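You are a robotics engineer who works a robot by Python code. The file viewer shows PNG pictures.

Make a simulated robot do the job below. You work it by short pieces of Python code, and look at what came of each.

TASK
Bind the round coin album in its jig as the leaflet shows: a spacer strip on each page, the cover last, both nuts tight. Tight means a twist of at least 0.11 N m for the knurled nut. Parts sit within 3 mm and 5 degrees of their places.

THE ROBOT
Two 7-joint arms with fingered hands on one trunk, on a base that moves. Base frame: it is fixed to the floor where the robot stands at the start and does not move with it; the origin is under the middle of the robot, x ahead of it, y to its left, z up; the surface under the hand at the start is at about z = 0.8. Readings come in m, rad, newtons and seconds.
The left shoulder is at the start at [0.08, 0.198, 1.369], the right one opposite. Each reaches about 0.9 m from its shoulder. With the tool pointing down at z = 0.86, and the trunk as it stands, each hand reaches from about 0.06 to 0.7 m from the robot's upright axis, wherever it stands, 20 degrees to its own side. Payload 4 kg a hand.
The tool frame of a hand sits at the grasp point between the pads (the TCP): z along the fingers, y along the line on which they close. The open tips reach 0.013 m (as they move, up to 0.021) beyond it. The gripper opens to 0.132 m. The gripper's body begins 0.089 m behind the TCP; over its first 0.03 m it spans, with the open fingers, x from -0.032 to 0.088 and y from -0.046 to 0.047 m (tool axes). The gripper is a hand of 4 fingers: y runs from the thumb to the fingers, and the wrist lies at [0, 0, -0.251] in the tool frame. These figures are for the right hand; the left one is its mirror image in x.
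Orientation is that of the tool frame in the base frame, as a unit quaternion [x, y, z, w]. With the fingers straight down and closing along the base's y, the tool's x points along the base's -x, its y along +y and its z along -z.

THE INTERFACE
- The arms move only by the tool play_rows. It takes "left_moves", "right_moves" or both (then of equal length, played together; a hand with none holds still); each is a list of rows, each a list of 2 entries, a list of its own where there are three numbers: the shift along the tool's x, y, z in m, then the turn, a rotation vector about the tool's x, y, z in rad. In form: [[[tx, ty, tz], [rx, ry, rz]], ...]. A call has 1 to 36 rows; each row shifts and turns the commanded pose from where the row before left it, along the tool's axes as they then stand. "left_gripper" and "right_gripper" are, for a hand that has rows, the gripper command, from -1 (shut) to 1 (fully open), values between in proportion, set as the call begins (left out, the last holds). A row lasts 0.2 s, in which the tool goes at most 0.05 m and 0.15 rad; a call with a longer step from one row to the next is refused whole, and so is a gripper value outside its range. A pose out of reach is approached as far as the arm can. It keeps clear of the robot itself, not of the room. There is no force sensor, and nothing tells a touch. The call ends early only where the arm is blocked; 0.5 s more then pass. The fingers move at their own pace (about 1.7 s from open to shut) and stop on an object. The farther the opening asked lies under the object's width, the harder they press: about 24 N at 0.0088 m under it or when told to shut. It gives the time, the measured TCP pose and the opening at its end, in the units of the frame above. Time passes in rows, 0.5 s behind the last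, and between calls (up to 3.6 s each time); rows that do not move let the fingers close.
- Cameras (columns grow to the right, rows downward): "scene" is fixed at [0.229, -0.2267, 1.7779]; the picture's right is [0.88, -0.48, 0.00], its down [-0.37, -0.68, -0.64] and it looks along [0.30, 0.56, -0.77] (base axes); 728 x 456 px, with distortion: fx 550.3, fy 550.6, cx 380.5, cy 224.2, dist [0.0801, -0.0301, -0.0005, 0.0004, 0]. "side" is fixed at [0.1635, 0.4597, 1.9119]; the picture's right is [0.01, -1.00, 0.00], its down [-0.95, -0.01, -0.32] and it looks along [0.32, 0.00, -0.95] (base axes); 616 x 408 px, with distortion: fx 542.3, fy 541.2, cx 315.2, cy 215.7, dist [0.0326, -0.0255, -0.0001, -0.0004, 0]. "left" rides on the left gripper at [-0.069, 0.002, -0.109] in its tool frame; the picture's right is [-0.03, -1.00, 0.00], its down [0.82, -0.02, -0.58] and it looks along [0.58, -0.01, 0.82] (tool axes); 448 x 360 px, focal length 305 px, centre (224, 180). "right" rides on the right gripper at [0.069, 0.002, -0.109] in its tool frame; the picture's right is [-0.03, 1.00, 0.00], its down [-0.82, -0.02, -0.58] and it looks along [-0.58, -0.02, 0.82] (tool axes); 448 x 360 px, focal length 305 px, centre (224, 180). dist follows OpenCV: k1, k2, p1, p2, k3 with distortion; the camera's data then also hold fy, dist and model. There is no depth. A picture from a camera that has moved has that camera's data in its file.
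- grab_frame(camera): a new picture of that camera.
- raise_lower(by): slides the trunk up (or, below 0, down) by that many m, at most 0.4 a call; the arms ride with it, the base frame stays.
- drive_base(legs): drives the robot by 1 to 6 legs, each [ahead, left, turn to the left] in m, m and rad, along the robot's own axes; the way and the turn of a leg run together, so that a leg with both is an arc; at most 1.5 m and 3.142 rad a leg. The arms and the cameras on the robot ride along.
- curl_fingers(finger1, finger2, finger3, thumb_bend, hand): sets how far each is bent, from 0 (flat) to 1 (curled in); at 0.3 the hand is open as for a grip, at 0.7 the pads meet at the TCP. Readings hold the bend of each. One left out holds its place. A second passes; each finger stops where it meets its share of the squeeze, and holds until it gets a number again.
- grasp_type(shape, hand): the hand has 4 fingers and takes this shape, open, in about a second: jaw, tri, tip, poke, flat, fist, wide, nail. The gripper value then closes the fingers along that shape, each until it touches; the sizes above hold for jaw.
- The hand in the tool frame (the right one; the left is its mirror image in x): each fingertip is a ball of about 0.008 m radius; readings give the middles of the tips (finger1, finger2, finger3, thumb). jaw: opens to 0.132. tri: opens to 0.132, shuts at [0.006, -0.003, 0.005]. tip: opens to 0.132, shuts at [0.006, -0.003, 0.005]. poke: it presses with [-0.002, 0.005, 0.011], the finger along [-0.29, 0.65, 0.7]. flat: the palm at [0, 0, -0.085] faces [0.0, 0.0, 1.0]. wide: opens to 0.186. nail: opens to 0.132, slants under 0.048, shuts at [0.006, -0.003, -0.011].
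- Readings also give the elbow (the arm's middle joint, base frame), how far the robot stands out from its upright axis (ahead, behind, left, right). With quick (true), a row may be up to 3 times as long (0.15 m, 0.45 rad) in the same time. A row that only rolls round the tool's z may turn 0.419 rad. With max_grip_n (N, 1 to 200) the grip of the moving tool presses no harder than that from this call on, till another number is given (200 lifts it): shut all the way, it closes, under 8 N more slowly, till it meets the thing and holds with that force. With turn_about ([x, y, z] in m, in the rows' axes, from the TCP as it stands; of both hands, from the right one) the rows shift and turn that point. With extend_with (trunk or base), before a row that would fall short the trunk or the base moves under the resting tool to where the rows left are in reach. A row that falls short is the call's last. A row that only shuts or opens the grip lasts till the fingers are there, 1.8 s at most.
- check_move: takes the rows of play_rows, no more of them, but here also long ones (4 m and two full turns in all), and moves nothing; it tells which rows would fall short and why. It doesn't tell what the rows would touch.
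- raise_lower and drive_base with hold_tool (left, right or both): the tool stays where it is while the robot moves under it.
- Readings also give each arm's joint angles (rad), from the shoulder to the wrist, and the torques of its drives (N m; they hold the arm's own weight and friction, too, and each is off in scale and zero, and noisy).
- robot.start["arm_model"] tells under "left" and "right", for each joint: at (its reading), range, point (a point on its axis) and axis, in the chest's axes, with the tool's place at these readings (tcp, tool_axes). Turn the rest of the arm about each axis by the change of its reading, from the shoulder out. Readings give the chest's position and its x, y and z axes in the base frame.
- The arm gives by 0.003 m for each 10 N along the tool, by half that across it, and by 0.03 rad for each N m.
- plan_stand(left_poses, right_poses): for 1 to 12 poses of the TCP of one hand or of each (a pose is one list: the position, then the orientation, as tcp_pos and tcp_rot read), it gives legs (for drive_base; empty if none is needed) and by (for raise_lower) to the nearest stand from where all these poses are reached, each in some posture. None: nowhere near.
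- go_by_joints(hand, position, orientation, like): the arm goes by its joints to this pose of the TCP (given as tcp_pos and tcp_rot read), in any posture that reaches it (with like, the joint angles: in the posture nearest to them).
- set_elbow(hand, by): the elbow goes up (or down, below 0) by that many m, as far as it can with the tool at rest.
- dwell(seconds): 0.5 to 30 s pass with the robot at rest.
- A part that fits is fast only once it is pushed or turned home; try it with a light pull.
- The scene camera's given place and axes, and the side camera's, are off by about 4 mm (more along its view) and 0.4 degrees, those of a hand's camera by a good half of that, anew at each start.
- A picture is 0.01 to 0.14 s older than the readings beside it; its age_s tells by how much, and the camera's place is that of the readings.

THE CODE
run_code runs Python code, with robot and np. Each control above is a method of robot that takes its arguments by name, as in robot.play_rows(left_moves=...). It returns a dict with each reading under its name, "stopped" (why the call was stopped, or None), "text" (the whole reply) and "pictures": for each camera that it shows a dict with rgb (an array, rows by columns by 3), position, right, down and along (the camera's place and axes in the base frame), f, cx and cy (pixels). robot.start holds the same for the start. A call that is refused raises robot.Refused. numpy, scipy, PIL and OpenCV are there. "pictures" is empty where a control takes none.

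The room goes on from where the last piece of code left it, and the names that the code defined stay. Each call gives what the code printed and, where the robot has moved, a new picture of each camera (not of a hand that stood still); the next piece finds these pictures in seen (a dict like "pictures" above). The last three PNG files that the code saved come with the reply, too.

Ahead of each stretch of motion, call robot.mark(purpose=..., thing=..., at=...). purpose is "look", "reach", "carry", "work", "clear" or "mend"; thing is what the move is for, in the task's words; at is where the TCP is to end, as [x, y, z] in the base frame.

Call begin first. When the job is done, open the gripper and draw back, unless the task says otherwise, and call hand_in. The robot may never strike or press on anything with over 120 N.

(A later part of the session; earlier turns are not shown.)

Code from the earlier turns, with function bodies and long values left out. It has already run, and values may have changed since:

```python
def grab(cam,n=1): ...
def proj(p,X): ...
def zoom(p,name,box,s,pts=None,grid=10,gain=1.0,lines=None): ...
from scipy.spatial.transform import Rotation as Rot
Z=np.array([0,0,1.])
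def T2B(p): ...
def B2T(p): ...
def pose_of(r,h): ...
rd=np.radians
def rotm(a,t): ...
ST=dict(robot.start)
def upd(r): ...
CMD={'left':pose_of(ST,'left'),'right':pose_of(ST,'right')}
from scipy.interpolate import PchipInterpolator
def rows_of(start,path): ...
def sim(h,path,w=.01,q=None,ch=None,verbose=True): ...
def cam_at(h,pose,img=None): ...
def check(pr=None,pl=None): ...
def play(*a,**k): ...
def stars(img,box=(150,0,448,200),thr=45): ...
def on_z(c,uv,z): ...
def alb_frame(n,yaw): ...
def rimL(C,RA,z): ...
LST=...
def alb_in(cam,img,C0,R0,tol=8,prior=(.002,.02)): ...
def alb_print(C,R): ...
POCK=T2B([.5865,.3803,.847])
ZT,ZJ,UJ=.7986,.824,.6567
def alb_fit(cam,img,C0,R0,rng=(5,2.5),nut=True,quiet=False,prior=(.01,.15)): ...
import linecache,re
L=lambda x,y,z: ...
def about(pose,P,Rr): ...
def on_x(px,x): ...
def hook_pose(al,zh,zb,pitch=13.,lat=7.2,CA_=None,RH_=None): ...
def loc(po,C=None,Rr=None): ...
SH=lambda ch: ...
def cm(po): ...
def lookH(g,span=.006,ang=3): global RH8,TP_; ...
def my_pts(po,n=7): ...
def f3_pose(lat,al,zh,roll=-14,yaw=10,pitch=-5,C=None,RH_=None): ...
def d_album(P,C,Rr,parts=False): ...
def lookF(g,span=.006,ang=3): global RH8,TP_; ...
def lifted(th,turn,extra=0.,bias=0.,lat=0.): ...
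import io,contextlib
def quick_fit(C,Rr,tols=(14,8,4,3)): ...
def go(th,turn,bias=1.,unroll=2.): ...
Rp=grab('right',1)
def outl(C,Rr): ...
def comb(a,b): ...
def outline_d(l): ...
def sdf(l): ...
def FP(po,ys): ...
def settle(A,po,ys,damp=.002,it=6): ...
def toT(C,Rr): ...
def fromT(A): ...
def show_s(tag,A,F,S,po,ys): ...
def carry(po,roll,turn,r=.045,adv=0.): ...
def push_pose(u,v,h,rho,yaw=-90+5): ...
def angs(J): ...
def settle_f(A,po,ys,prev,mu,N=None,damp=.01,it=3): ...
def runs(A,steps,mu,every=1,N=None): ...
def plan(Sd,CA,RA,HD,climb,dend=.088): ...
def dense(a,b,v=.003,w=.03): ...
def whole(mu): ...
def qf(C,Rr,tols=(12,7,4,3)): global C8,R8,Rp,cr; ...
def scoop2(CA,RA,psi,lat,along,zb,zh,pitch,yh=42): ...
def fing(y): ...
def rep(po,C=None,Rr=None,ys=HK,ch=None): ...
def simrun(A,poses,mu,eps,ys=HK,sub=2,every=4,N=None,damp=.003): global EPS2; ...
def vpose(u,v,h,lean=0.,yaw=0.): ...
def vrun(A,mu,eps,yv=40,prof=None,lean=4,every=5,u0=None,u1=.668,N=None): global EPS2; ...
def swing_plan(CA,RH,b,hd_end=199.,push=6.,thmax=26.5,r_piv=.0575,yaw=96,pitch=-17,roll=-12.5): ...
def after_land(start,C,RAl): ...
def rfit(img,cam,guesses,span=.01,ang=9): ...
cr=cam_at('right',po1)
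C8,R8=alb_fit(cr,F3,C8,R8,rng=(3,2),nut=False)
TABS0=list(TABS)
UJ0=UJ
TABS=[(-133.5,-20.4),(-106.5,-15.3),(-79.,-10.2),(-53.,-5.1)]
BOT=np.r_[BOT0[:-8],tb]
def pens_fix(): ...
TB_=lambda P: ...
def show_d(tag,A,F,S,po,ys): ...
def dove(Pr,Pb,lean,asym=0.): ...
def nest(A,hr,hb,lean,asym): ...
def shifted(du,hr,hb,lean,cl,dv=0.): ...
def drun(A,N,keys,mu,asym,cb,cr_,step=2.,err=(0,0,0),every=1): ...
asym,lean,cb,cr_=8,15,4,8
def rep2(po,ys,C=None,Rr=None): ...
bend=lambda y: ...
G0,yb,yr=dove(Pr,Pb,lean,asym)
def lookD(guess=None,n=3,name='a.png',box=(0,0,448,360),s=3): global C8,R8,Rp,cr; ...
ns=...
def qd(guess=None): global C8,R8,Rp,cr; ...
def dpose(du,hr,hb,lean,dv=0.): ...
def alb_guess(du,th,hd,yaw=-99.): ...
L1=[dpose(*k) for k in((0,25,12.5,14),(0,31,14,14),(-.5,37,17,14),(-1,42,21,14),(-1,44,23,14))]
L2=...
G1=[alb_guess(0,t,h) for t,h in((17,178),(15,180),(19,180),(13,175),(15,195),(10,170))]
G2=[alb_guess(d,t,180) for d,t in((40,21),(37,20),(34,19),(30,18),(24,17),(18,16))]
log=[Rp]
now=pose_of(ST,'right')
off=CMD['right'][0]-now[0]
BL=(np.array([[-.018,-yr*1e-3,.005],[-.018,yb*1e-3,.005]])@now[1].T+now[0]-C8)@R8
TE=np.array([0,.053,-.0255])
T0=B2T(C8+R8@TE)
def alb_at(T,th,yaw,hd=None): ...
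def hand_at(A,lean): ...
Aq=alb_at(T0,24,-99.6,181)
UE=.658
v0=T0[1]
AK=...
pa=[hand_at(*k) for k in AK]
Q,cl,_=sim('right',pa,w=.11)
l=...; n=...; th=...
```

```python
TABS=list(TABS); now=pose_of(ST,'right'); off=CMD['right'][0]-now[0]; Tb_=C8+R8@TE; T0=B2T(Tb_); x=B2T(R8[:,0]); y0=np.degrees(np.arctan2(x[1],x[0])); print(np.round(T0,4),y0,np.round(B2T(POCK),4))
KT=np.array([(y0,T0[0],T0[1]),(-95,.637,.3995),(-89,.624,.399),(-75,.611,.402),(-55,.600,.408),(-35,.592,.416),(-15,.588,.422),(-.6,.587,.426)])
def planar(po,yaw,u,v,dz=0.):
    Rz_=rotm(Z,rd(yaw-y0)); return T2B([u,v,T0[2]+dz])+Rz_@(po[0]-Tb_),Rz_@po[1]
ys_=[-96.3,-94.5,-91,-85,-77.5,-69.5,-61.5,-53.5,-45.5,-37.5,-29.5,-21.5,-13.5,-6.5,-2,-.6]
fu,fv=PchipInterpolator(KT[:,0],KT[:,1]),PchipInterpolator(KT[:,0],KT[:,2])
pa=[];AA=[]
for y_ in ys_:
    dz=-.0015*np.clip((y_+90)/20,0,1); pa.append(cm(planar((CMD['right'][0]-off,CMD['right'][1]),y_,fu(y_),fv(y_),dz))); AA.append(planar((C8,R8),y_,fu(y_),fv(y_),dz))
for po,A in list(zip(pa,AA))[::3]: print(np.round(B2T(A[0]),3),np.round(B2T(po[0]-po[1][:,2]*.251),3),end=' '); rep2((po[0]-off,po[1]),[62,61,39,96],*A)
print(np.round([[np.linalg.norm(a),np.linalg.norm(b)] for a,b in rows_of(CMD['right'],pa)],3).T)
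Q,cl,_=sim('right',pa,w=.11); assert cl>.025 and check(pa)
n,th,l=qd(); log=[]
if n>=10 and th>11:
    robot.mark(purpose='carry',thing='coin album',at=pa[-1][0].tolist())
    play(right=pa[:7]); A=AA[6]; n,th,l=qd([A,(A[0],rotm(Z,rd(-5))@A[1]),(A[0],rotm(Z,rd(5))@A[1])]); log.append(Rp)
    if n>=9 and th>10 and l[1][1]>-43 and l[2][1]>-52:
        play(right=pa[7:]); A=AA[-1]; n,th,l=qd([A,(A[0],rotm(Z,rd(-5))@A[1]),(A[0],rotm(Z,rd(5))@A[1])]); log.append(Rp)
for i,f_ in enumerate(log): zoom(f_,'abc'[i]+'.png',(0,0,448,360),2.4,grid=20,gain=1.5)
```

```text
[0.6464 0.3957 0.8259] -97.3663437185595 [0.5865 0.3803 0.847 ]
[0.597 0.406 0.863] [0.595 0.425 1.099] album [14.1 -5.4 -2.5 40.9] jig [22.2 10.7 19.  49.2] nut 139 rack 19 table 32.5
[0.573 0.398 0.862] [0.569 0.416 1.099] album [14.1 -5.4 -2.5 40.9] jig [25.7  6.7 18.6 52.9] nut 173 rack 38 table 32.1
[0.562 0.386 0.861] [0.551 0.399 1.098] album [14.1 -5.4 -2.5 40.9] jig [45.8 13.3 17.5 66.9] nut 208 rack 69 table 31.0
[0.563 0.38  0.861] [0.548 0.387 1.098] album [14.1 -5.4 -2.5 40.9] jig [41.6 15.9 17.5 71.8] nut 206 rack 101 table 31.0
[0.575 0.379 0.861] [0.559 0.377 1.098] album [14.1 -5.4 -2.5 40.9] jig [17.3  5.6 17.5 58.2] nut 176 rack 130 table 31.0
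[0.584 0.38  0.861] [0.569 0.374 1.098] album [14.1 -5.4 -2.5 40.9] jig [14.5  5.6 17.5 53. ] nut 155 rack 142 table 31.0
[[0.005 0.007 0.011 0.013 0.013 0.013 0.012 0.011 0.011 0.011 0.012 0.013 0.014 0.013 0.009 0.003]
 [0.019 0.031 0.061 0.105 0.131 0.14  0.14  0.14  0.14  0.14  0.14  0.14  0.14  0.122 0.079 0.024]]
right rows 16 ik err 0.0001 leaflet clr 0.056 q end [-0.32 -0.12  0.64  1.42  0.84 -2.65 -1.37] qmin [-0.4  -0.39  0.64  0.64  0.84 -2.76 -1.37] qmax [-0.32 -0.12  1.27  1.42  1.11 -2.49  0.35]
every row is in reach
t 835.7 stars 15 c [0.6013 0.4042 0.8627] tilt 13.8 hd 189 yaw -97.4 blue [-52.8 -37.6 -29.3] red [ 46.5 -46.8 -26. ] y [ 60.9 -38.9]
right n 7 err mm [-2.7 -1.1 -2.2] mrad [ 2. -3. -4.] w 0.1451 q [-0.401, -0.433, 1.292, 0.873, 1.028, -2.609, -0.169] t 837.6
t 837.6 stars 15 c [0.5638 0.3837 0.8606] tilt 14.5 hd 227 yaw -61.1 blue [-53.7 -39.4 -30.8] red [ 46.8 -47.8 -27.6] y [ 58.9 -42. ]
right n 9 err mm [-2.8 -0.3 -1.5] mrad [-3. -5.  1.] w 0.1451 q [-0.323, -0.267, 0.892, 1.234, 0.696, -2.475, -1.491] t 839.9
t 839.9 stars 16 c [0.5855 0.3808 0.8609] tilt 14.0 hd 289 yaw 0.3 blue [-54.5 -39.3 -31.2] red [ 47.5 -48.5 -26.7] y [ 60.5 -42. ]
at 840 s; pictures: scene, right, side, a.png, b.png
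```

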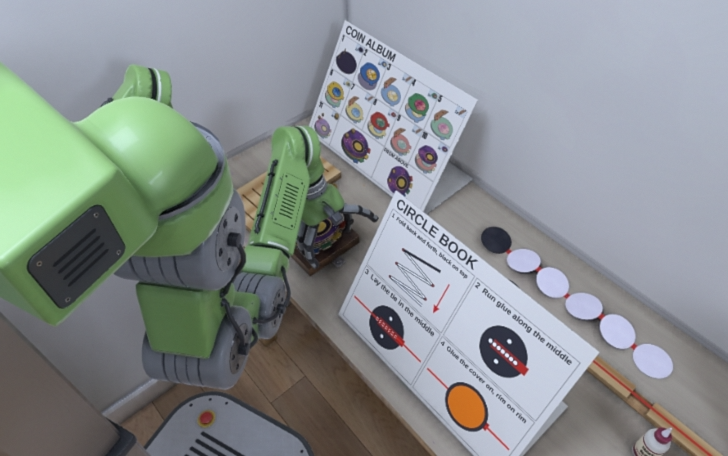

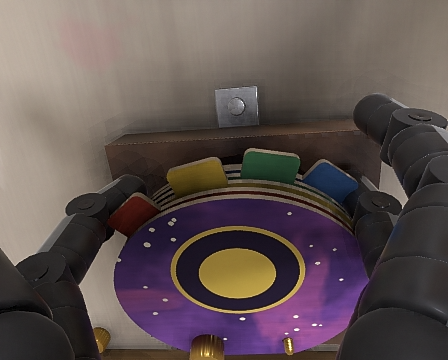

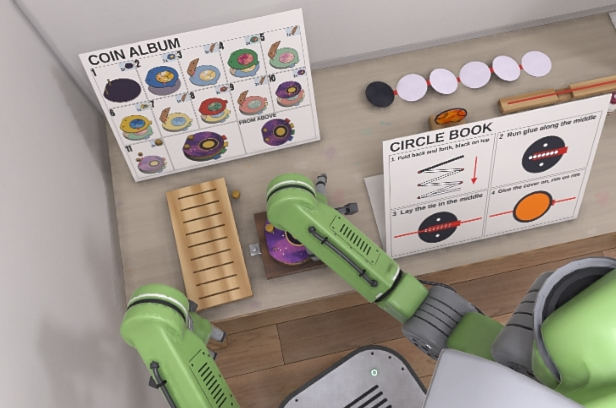

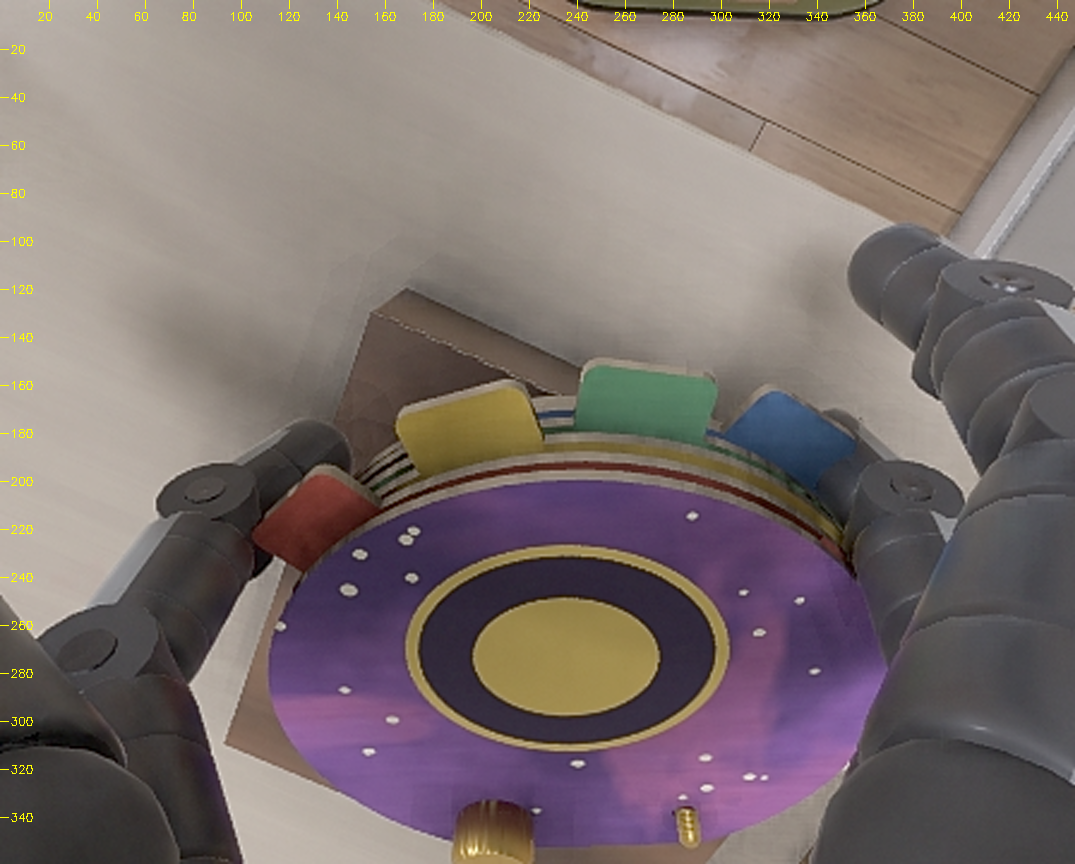

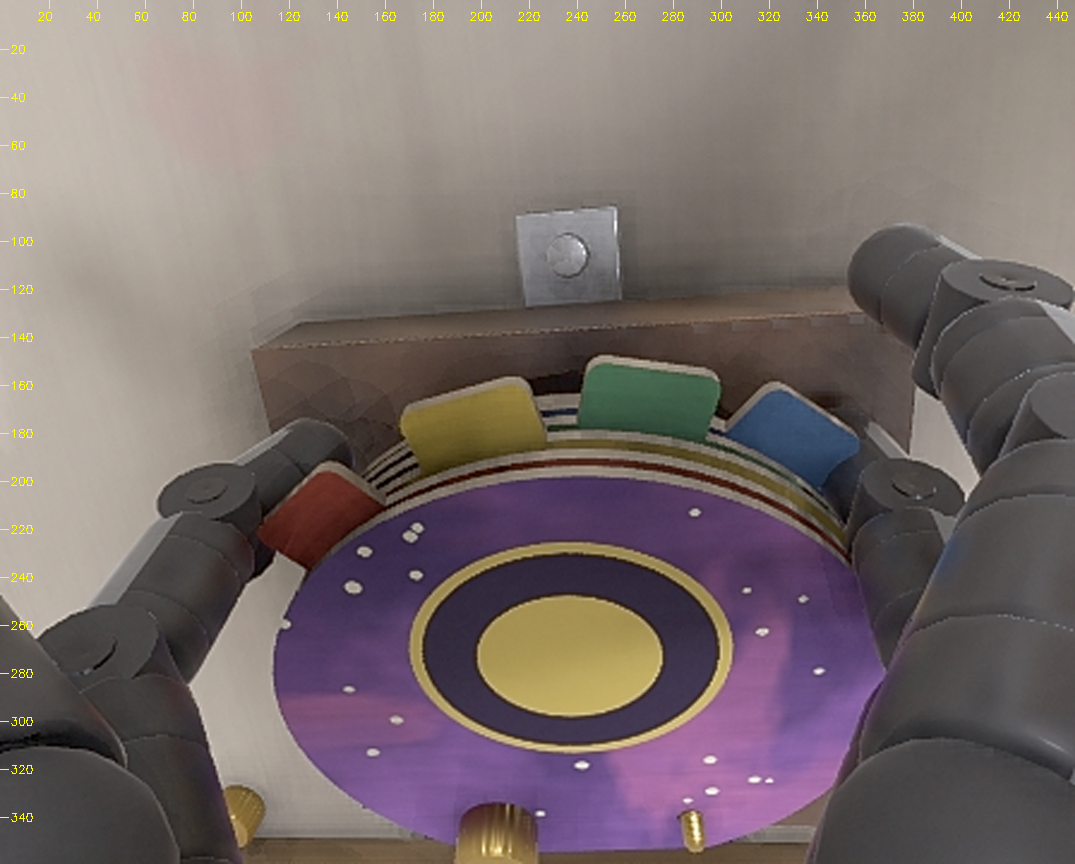

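```python
Rp=grab('right',4); po=pose_of(ST,'right'); cr=cam_at('right',po); C8,R8=alb_fit(cr,Rp,C8,R8,rng=(3,2),nut=False); alb_print(C8,R8)
for nm,px,z in(('corner +u -v',(104.8,145.3),ZJ),('edge -v',(350,130.2),ZJ),('edge -u',(380,165),ZJ),('edge +u',(112.5,181),ZJ),('bracket screw',(236,105.5),ZT+.004)): print(nm,np.round(B2T(on_z(cr,px,z)),4))
Bm=C8+(BOT[:-8]*1e-3)@R8.T; low=Bm[Bm[:,2].argmin()]; print('lowest',np.round(B2T(low),4),'trailing middle',np.round(B2T(C8+R8@TE),4))
n_=R8[:,2]; Rf=Rot.from_rotvec(np.cross(n_,Z)/np.linalg.norm(np.cross(n_,Z))*np.arccos(n_[2])).as_matrix(); Af=about((C8,R8),low,Rf); alb_print(*Af)
print('balls',np.round(B2T(np.array(ST['right_fingertips'])@po[1].T+po[0])*1e3-[0,0,798.6],1).tolist())
zoom(Rp,'a.png',(80,100,400,220),4,grid=10,gain=1.8)
pd=grab('side',4); zoom(pd,'b.png',(235,185,345,290),8,grid=10,gain=1.3)
```

```text
216 edges 0 on nut 17 stars, rms px 0.13
album centre [0.5855 0.3808 0.861 ] yaw 0.3 normal [-0.078  0.228  0.97 ]
corner +u -v [0.6565 0.311  0.824 ]
edge -v [0.5299 0.3128 0.824 ]
edge -u [0.5152 0.3313 0.824 ]
edge +u [0.6574 0.3319 0.824 ]
bracket screw [0.5856 0.2992 0.8026]
lowest [0.5627 0.4257 0.8223] trailing middle [0.5882 0.4265 0.8241]
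album centre [0.5881 0.3733 0.8478] yaw -0.2 normal [ 0. -0.  1.]
balls [[526.6, 302.4, 45.9], [533.1, 335.1, 36.7], [634.3, 327.7, 51.2], [682.8, 290.9, 80.9]]
at 840 s; pictures: a.png, b.png
```

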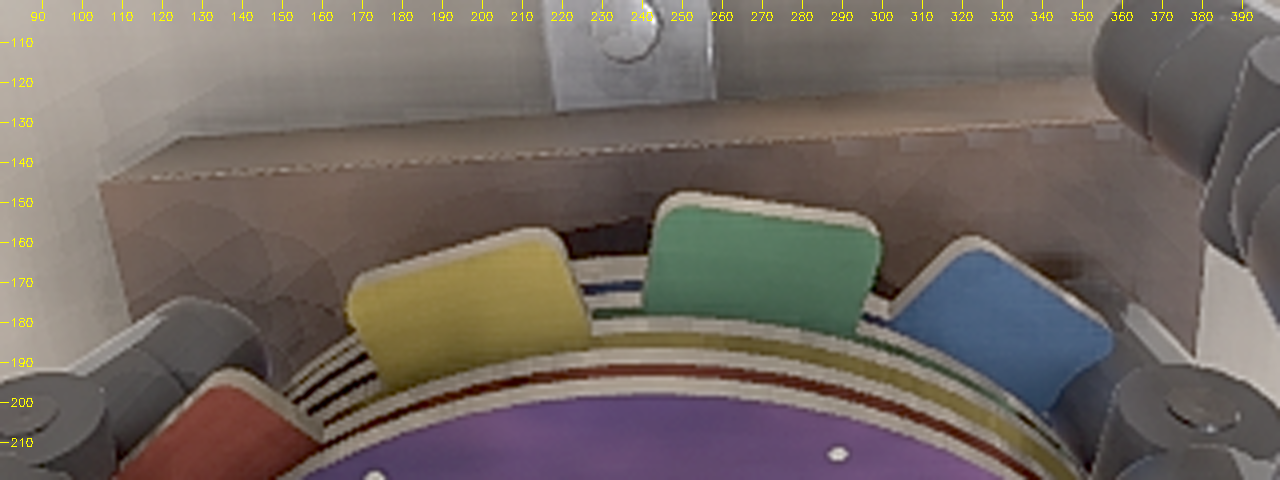

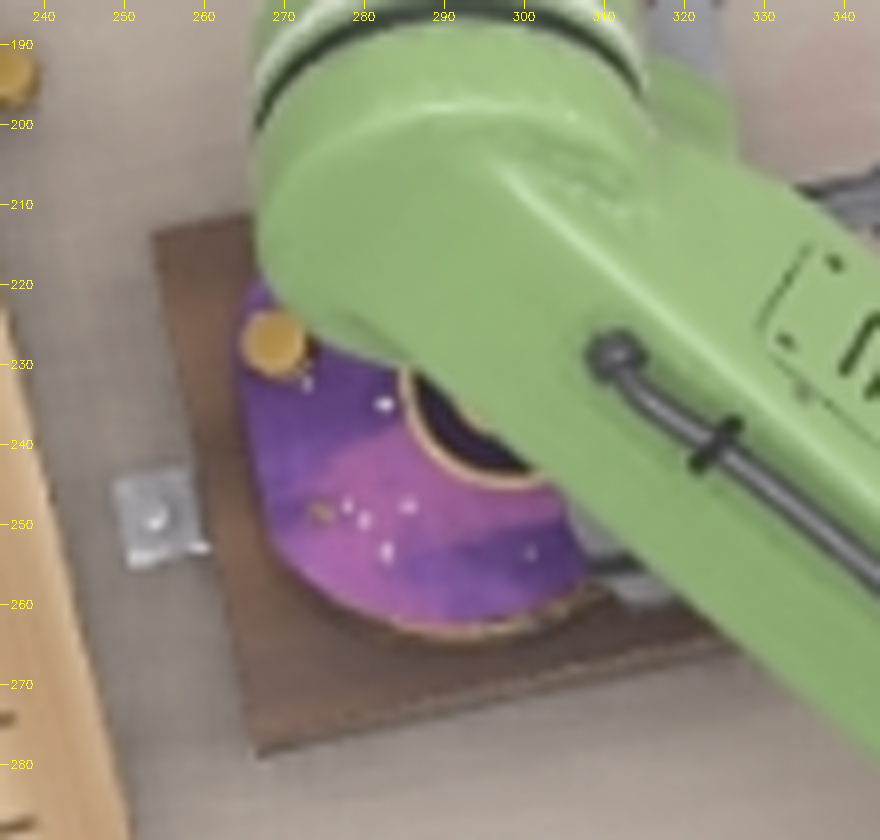

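```python
p,R=CMD['right']; bb=p+R@np.array(ST['right_fingertips'][1]); axr=T2B([0,1,0]); Tb_=C8+R8@TE
def mv(k,j):
    q=about((p,R),bb,rotm(axr,rd(4.6*j))); q=about(q,Tb_,rotm(Z,rd(-.6*k))); return q[0]+T2B([-.0005*k,.0102*k,.0008*k]),q[1]
pa=[mv(*a) for a in((.15,.25),(.42,.6),(.7,.9),(.9,1),(1,1))]
print('red ball sinks',(pa[-1][0]+pa[-1][1]@np.array(ST['right_fingertips'][2])-p-R@np.array(ST['right_fingertips'][2]))[2]); assert (pa[-1][1]@np.array(ST['right_fingertips'][2])-R@np.array(ST['right_fingertips'][2]))[2]<0
robot.mark(purpose='carry',thing='coin album',at=pa[-1][0].tolist())
play(right=pa); n,th,l=qd([(C8+T2B([0,.009,-.002]),R8)]); log=[Rp]
def flat_land():
    Bm=C8+(BOT[:-8]*1e-3)@R8.T; low=Bm[Bm[:,2].argmin()]; n_=R8[:,2]; Af=about((C8,R8),low,Rot.from_rotvec(np.cross(n_,Z)/np.linalg.norm(np.cross(n_,Z))*np.arccos(n_[2])).as_matrix()); print('lowest',np.round(B2T(low),4),end=' lands at '); alb_print(*Af); return B2T(Af[0])
c=flat_land()
if n>=9 and abs(c[0]-.587)<.0025 and abs(c[1]-.383)<.003:
    robot.mark(purpose='clear',thing='coin album',at=pa[-1][0].tolist())
    for y2,y3 in((65,46),(73,57)):
        upd(robot.curl_fingers(finger2=bend(y2),finger3=bend(y3),hand='right'))
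        n,th,l=qd([(C8,R8)]+[alb_at([.5875,.436,.8222],t,-.6) for t in(9,6,3,0)]); log.append(Rp); flat_land()
for i,f_ in enumerate(log): zoom(f_,'abc'[i]+'.png',(0,60,448,360),2.4,grid=20,gain=1.5)
```

```text
red ball sinks -0.0073684344889402825
right n 5 err mm [-2.2 -1.3 -0.9] mrad [ -2. -10.   1.] w 0.1451 q [-0.312, -0.208, 0.915, 1.117, 0.784, -2.529, -1.443] t 841.4
t 841.4 stars 16 c [0.5871 0.3896 0.8589] tilt 13.1 hd 268 yaw -0.2 blue [-54.7 -37.9 -30.4] red [ 47.4 -48.2 -26.8] y [ 60.7 -42. ]
lowest [0.6104 0.435  0.8219] lands at album centre [0.5868 0.3824 0.8474] yaw -0.1 normal [-0. -0.  1.]
t 842.4 stars 18 c [0.587  0.3812 0.8485] tilt 1.2 hd 267 yaw -4.6 blue [-58.3 -37.7 -10.8] red [ 54.9 -39.2  -5.5] y [ 66.6 -46.7]
lowest [0.5678 0.4351 0.8219] lands at album centre [0.5869 0.3807 0.8474] yaw -4.6 normal [-0. -0.  1.]
t 844.3 stars 18 c [0.5872 0.381  0.8486] tilt 1.2 hd 258 yaw -4.7 blue [-62.8 -37.7 -12.6] red [ 64.7 -40.1  -5.1] y [ 71.1 -56.6]
lowest [0.6147 0.4311 0.8219] lands at album centre [0.5871 0.3805 0.8474] yaw -4.7 normal [-0. -0.  1.]
at 844 s; pictures: scene, right, side, a.png, b.png, c.png
```

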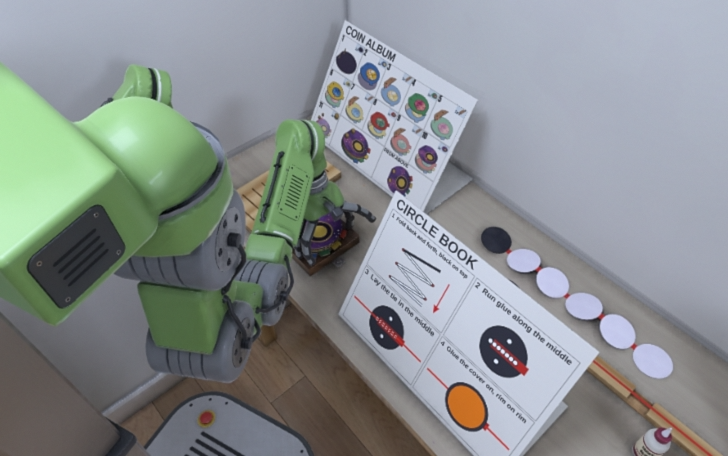

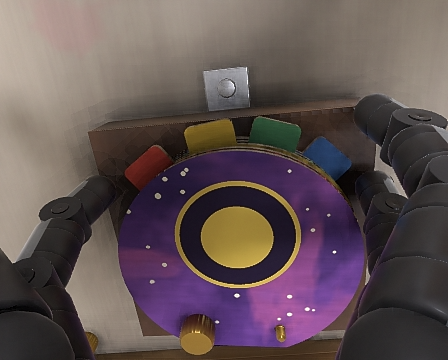

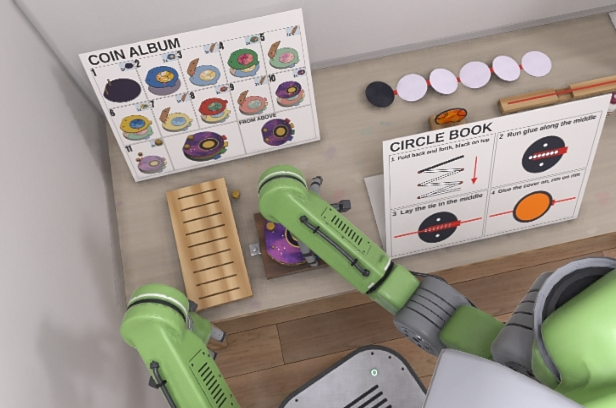

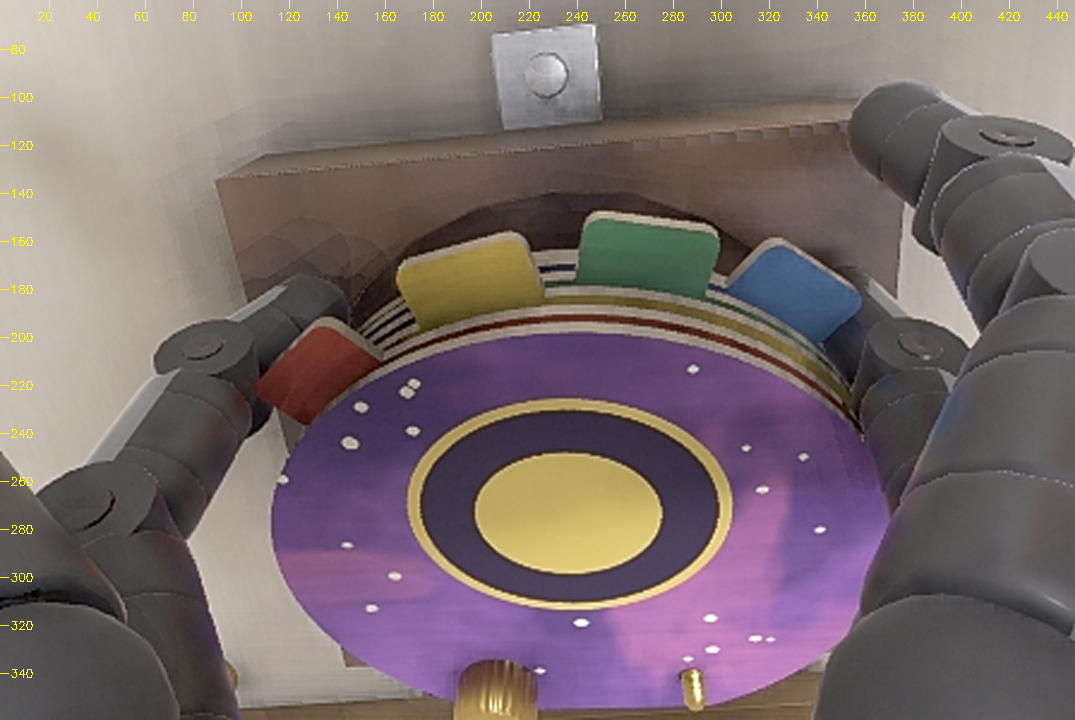

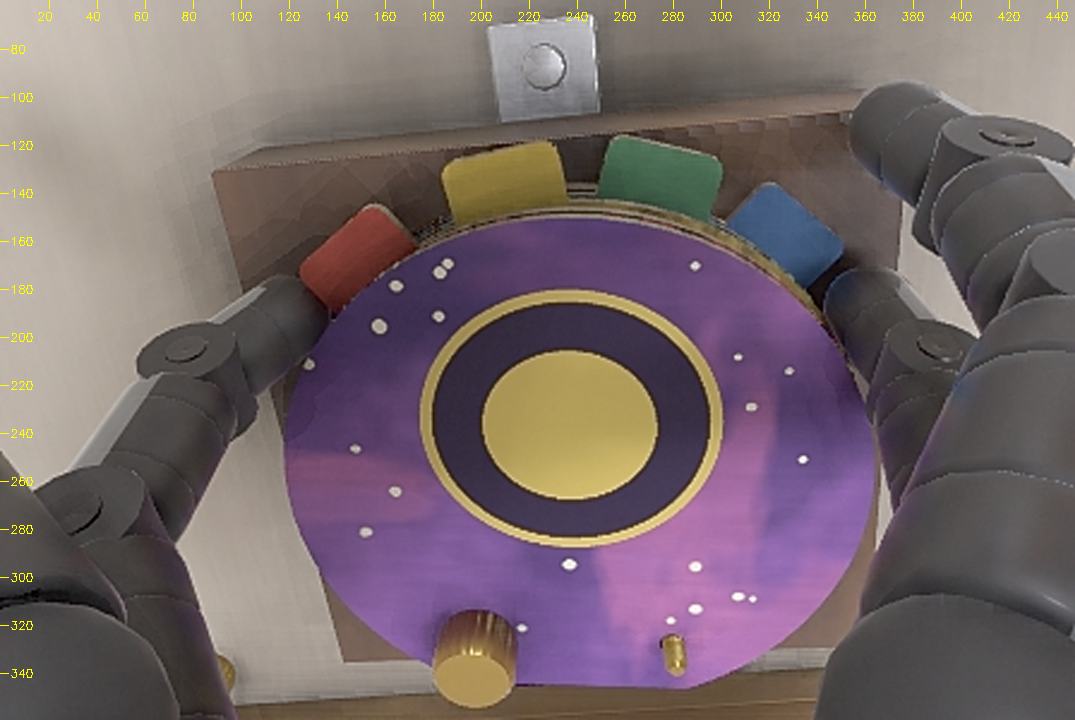

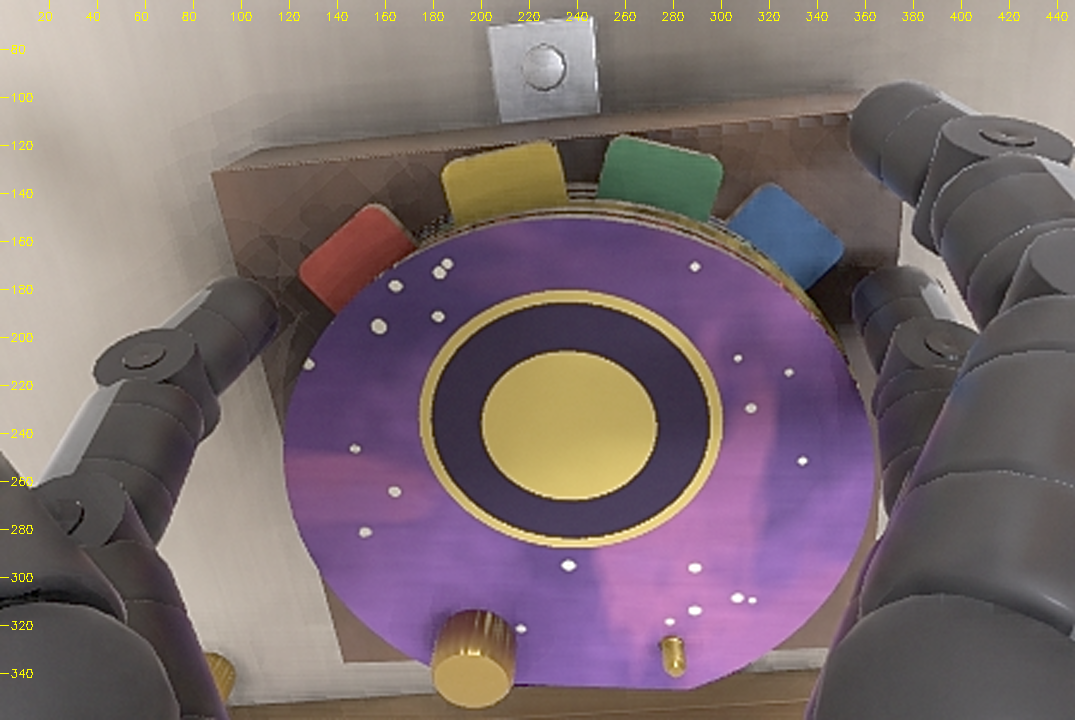

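```python
p,R=CMD['right']; P1_=(p+T2B([0,.003,.0003]),R); cc=C8.copy()
robot.mark(purpose='work',thing='coin album (seat it in the jig)',at=(P1_[0]+T2B([0,.0025,0])).tolist())
play(right=[P1_])
upd(robot.curl_fingers(finger2=bend(66),finger3=bend(46.5),hand='right')); n,th,l=qd(); log=[Rp]
cc=C8.copy(); d=T2B([.587,.3835,0])-cc*[1,1,0]; x=B2T(R8[:,0]); dy=-.8-np.degrees(np.arctan2(x[1],x[0]))+1.; print(np.round(B2T(d)*1e3,1),dy)
assert n>=10 and np.linalg.norm(d)<.005 and 0<dy<7
pa=[(lambda q:(q[0]+d*j,q[1]))(about(P1_,cc,rotm(Z,rd(dy*k)))) for k,j in((.25,.1),(.6,.4),(.9,.8),(1,1))]
play(right=pa); n,th,l=qd([(cc+d,rotm(Z,rd(dy-1))@R8),(C8,R8)]); log.append(Rp)
upd(robot.curl_fingers(finger2=bend(72),finger3=bend(54),hand='right')); n,th,l=qd(); log.append(Rp)
for i,f_ in enumerate(log): zoom(f_,'abc'[i]+'.png',(0,60,448,360),2.4,grid=20,gain=1.5)
```

```text
right n 1 err mm [-2.5 -1.  -0.8] mrad [ -3. -13.   1.] w 0.1452 q [-0.321, -0.201, 0.915, 1.11, 0.784, -2.527, -1.435] t 844.8
t 845.7 stars 18 c [0.5872 0.3807 0.8482] tilt 1.2 hd 274 yaw -4.1 blue [-60.1 -33.8 -11. ] red [ 55.7 -38.   -4.8] y [ 67.8 -48.2]
[-0.2  2.8  0. ] 4.251533890196682
right n 4 err mm [-1.6 -0.8 -1.2] mrad [-5. -8. -2.] w 0.1452 q [-0.328, -0.183, 0.89, 1.121, 0.768, -2.519, -1.51] t 847.2
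t 847.2 stars 18 c [0.5883 0.3825 0.8466] tilt 0.3 hd 288 yaw 0.4 blue [-60.6 -32.   -9. ] red [ 55.  -37.2  -2.7] y [ 67.8 -48.1]
t 848.5 stars 18 c [0.5868 0.383  0.8471] tilt 0.2 hd 227 yaw 1.1 blue [-64.2 -30.9 -10.5] red [ 61.1 -37.   -4.4] y [ 71.9 -53.7]
at 849 s; pictures: scene, right, side, a.png, b.png, c.png
```

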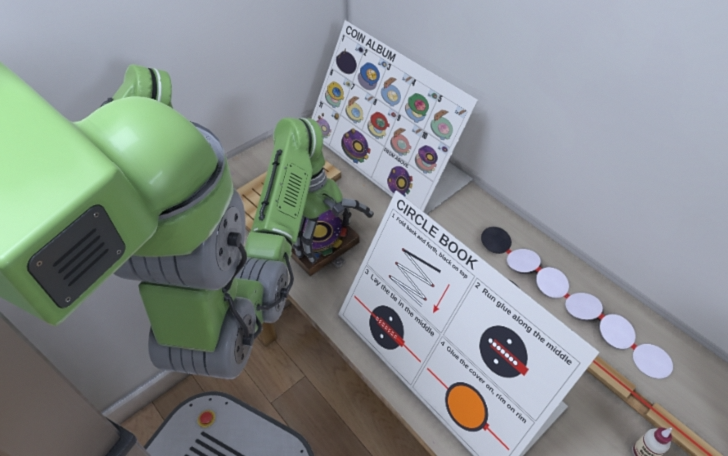

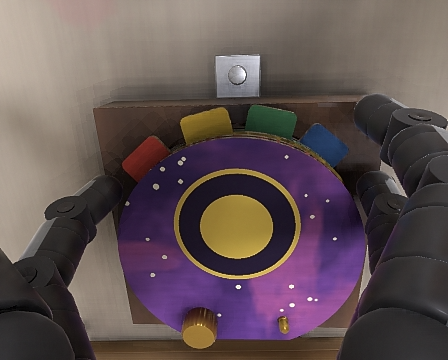

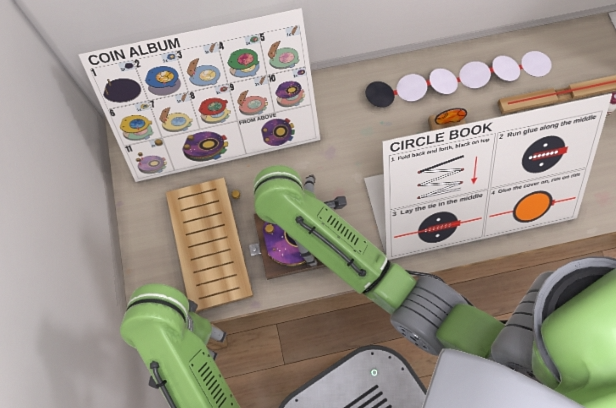

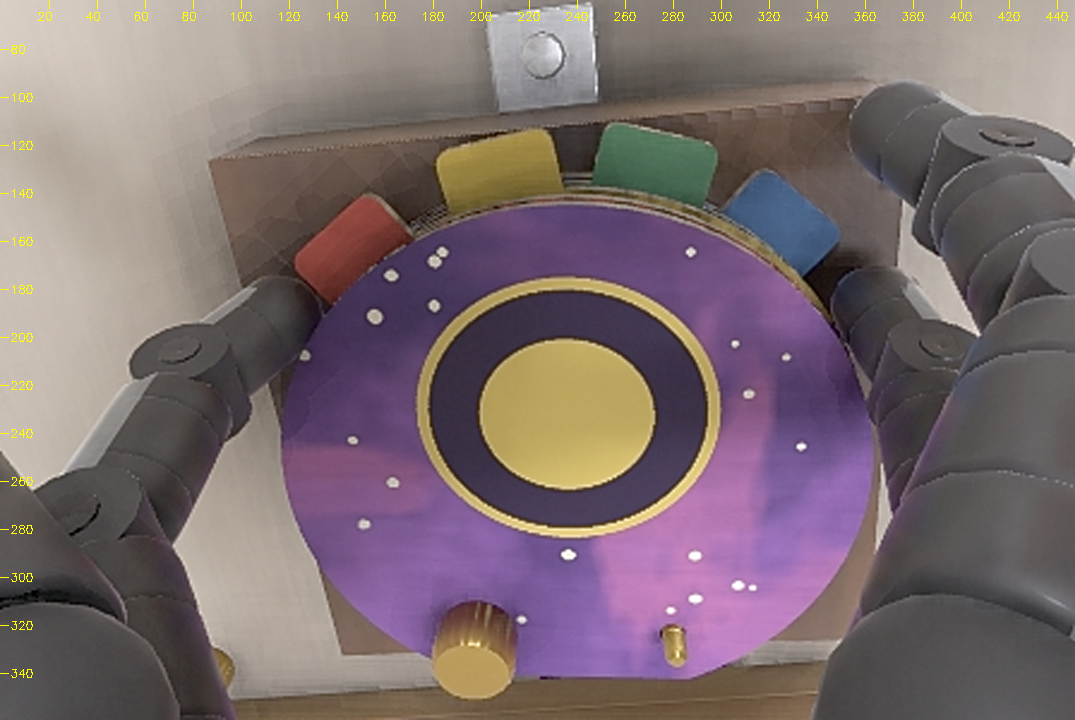

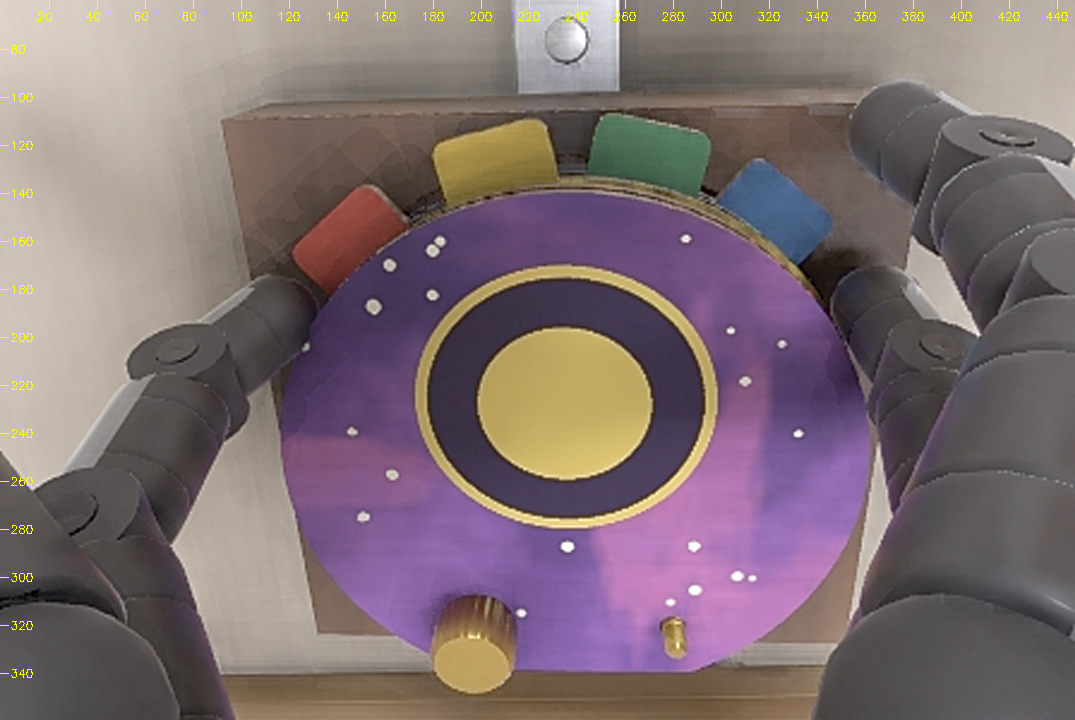

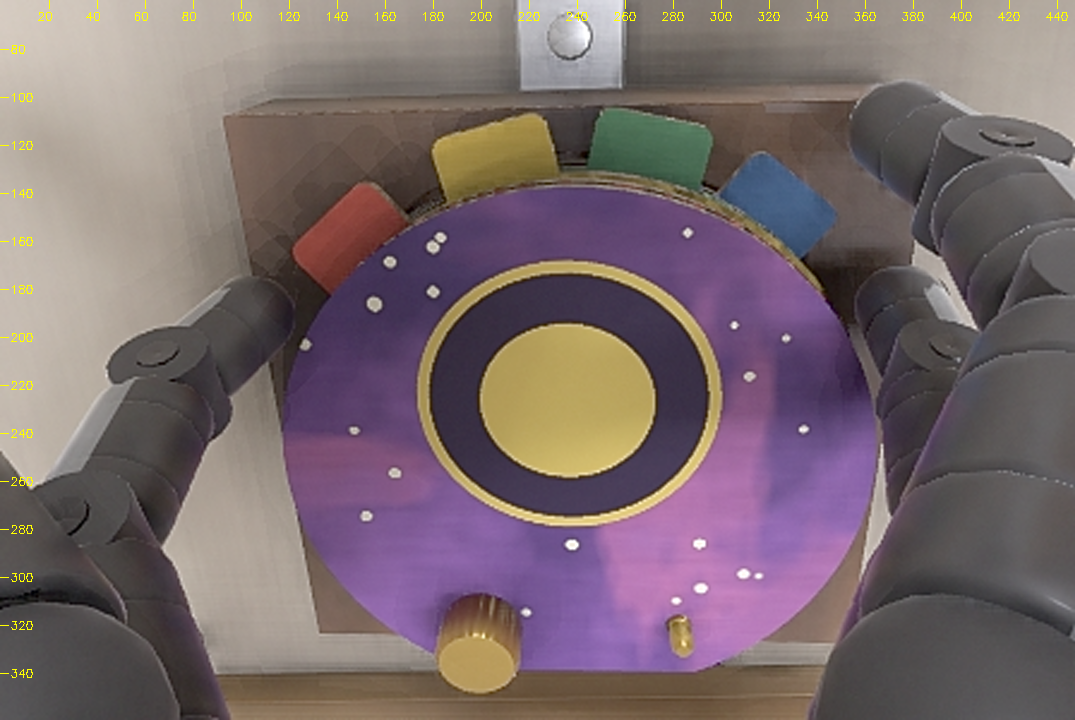

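```python
TABS=list(TABS0); UJ=UJ0; CSEAT,RSEAT=C8.copy(),R8.copy()
tot=0
for n in range(279,312):
    k='code%d'%n; s=''.join(linecache.getlines(k))
    if 'play(' in s:
        print('#####',k); print(s[:750]); tot+=min(len(s),750)
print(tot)
```

```text
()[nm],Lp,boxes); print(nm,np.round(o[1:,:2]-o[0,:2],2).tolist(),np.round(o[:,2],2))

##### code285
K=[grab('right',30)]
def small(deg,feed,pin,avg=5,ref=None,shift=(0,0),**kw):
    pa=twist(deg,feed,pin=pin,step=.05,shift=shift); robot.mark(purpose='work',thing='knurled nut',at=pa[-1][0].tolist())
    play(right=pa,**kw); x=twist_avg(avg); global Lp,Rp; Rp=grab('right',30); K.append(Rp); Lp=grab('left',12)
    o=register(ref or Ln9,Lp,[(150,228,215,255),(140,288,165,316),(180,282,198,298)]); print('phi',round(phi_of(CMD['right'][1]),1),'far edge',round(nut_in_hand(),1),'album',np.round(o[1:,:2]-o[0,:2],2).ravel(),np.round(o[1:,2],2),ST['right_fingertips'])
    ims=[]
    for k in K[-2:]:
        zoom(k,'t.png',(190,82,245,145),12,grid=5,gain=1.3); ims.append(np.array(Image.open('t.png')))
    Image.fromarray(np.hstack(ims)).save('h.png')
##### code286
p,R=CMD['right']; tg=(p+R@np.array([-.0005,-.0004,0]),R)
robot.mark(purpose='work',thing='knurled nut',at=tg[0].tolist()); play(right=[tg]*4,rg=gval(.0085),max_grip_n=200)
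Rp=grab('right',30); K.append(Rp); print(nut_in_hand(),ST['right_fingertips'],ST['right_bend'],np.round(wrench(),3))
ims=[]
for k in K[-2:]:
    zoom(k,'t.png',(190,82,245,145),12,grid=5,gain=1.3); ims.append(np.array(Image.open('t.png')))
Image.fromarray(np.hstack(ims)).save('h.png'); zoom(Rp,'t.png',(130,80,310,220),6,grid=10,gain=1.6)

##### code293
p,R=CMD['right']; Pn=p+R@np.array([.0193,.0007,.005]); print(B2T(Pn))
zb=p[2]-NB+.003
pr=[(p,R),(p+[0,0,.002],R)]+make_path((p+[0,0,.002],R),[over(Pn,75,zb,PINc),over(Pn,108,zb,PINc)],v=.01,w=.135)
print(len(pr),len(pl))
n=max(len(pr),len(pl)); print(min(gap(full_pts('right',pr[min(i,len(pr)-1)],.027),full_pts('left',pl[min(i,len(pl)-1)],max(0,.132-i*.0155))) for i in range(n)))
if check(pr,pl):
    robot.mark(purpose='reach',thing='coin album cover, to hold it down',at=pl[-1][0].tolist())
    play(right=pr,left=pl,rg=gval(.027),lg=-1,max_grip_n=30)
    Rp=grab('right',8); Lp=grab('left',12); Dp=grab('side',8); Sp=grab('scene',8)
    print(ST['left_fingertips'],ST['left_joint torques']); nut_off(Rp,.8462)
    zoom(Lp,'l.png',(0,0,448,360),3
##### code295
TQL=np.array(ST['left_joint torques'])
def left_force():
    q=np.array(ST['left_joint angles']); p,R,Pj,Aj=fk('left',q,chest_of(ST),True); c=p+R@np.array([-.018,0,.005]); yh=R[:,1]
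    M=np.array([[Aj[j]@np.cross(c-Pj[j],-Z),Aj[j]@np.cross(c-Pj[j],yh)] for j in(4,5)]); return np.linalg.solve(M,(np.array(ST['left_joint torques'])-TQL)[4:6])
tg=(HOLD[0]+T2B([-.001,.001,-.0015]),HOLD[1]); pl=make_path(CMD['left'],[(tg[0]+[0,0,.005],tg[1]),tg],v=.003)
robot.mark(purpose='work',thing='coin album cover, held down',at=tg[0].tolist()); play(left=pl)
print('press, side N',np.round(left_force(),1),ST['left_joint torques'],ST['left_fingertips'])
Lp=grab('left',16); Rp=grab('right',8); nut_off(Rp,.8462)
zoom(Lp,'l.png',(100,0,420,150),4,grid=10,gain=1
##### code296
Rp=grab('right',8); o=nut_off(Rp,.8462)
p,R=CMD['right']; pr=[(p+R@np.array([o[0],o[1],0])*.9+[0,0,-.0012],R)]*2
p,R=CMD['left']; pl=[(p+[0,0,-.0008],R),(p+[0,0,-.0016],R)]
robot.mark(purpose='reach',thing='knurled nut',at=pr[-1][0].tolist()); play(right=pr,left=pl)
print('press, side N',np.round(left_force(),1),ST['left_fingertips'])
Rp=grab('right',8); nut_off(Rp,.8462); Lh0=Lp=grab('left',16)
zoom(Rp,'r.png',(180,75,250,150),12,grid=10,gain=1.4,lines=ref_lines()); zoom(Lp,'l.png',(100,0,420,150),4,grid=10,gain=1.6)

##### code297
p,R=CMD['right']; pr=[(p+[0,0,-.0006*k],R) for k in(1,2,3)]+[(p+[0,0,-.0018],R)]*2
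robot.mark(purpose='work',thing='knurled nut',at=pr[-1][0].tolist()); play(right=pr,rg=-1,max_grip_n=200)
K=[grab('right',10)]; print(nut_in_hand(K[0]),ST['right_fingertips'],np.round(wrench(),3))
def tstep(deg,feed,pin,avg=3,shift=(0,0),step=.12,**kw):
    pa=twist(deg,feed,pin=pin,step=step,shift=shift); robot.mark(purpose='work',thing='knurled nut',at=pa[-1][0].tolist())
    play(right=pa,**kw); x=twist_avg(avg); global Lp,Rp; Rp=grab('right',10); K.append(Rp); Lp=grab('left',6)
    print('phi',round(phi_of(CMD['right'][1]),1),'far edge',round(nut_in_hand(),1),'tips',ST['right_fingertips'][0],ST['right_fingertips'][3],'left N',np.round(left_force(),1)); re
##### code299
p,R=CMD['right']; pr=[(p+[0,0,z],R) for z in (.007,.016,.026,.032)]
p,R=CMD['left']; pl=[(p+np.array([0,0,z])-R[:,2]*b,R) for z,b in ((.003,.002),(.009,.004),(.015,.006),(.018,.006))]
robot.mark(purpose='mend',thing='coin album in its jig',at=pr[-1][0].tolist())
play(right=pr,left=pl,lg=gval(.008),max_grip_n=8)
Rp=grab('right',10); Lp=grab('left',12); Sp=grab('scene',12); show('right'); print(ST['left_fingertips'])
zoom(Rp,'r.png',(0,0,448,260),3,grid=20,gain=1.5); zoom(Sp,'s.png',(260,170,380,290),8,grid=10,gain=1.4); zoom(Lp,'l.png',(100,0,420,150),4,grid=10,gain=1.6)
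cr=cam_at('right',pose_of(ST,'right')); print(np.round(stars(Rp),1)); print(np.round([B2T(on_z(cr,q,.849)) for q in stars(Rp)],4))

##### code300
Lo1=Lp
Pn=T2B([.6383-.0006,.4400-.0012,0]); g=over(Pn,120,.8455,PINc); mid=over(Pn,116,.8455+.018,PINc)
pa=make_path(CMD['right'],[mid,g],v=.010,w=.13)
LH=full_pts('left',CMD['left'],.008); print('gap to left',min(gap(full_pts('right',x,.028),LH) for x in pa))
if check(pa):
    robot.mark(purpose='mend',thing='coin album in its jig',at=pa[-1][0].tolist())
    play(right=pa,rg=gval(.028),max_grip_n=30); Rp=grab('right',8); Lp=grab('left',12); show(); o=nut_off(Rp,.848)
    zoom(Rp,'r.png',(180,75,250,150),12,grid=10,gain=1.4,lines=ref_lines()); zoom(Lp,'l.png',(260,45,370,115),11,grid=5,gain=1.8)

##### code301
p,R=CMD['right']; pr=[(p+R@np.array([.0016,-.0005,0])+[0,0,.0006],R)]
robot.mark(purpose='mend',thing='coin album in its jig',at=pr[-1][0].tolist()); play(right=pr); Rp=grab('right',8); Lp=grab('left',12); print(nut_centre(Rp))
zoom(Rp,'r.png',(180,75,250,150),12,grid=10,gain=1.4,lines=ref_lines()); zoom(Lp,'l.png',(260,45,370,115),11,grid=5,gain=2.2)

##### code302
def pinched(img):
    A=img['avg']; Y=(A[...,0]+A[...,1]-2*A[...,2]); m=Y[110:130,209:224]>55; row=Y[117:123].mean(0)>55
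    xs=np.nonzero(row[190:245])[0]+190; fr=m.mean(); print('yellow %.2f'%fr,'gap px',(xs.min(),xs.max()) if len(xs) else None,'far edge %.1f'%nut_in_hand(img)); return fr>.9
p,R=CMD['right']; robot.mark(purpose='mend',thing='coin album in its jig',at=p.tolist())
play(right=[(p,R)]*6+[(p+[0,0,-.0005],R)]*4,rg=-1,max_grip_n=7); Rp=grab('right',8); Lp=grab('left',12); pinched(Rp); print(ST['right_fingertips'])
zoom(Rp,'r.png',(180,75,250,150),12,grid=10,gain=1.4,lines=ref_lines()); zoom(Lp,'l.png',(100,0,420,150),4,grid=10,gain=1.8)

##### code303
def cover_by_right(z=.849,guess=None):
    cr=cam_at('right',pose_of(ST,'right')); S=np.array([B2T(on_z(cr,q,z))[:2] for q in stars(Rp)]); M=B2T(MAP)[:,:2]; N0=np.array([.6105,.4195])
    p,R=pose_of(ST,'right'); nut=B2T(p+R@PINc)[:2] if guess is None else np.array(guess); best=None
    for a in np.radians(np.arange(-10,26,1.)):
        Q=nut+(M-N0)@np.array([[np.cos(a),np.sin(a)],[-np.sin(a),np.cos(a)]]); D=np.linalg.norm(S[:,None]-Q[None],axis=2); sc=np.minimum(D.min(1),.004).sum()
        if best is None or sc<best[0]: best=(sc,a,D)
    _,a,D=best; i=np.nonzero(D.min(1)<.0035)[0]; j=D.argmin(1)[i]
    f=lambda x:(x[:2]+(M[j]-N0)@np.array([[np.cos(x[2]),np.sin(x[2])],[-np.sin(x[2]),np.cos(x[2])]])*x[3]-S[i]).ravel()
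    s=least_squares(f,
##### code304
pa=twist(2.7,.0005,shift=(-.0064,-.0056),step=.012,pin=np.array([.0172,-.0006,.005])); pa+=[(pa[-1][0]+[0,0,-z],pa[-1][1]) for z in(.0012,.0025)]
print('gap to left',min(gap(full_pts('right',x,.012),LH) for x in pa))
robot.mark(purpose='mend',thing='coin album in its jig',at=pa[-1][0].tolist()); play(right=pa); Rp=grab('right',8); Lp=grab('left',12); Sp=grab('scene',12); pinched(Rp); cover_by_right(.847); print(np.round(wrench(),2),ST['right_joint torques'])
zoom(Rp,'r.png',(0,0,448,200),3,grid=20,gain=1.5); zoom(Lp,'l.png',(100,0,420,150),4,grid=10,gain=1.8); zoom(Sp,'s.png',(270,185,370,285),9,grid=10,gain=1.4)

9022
at 849 s; pictures: none, as the robot has not moved
```

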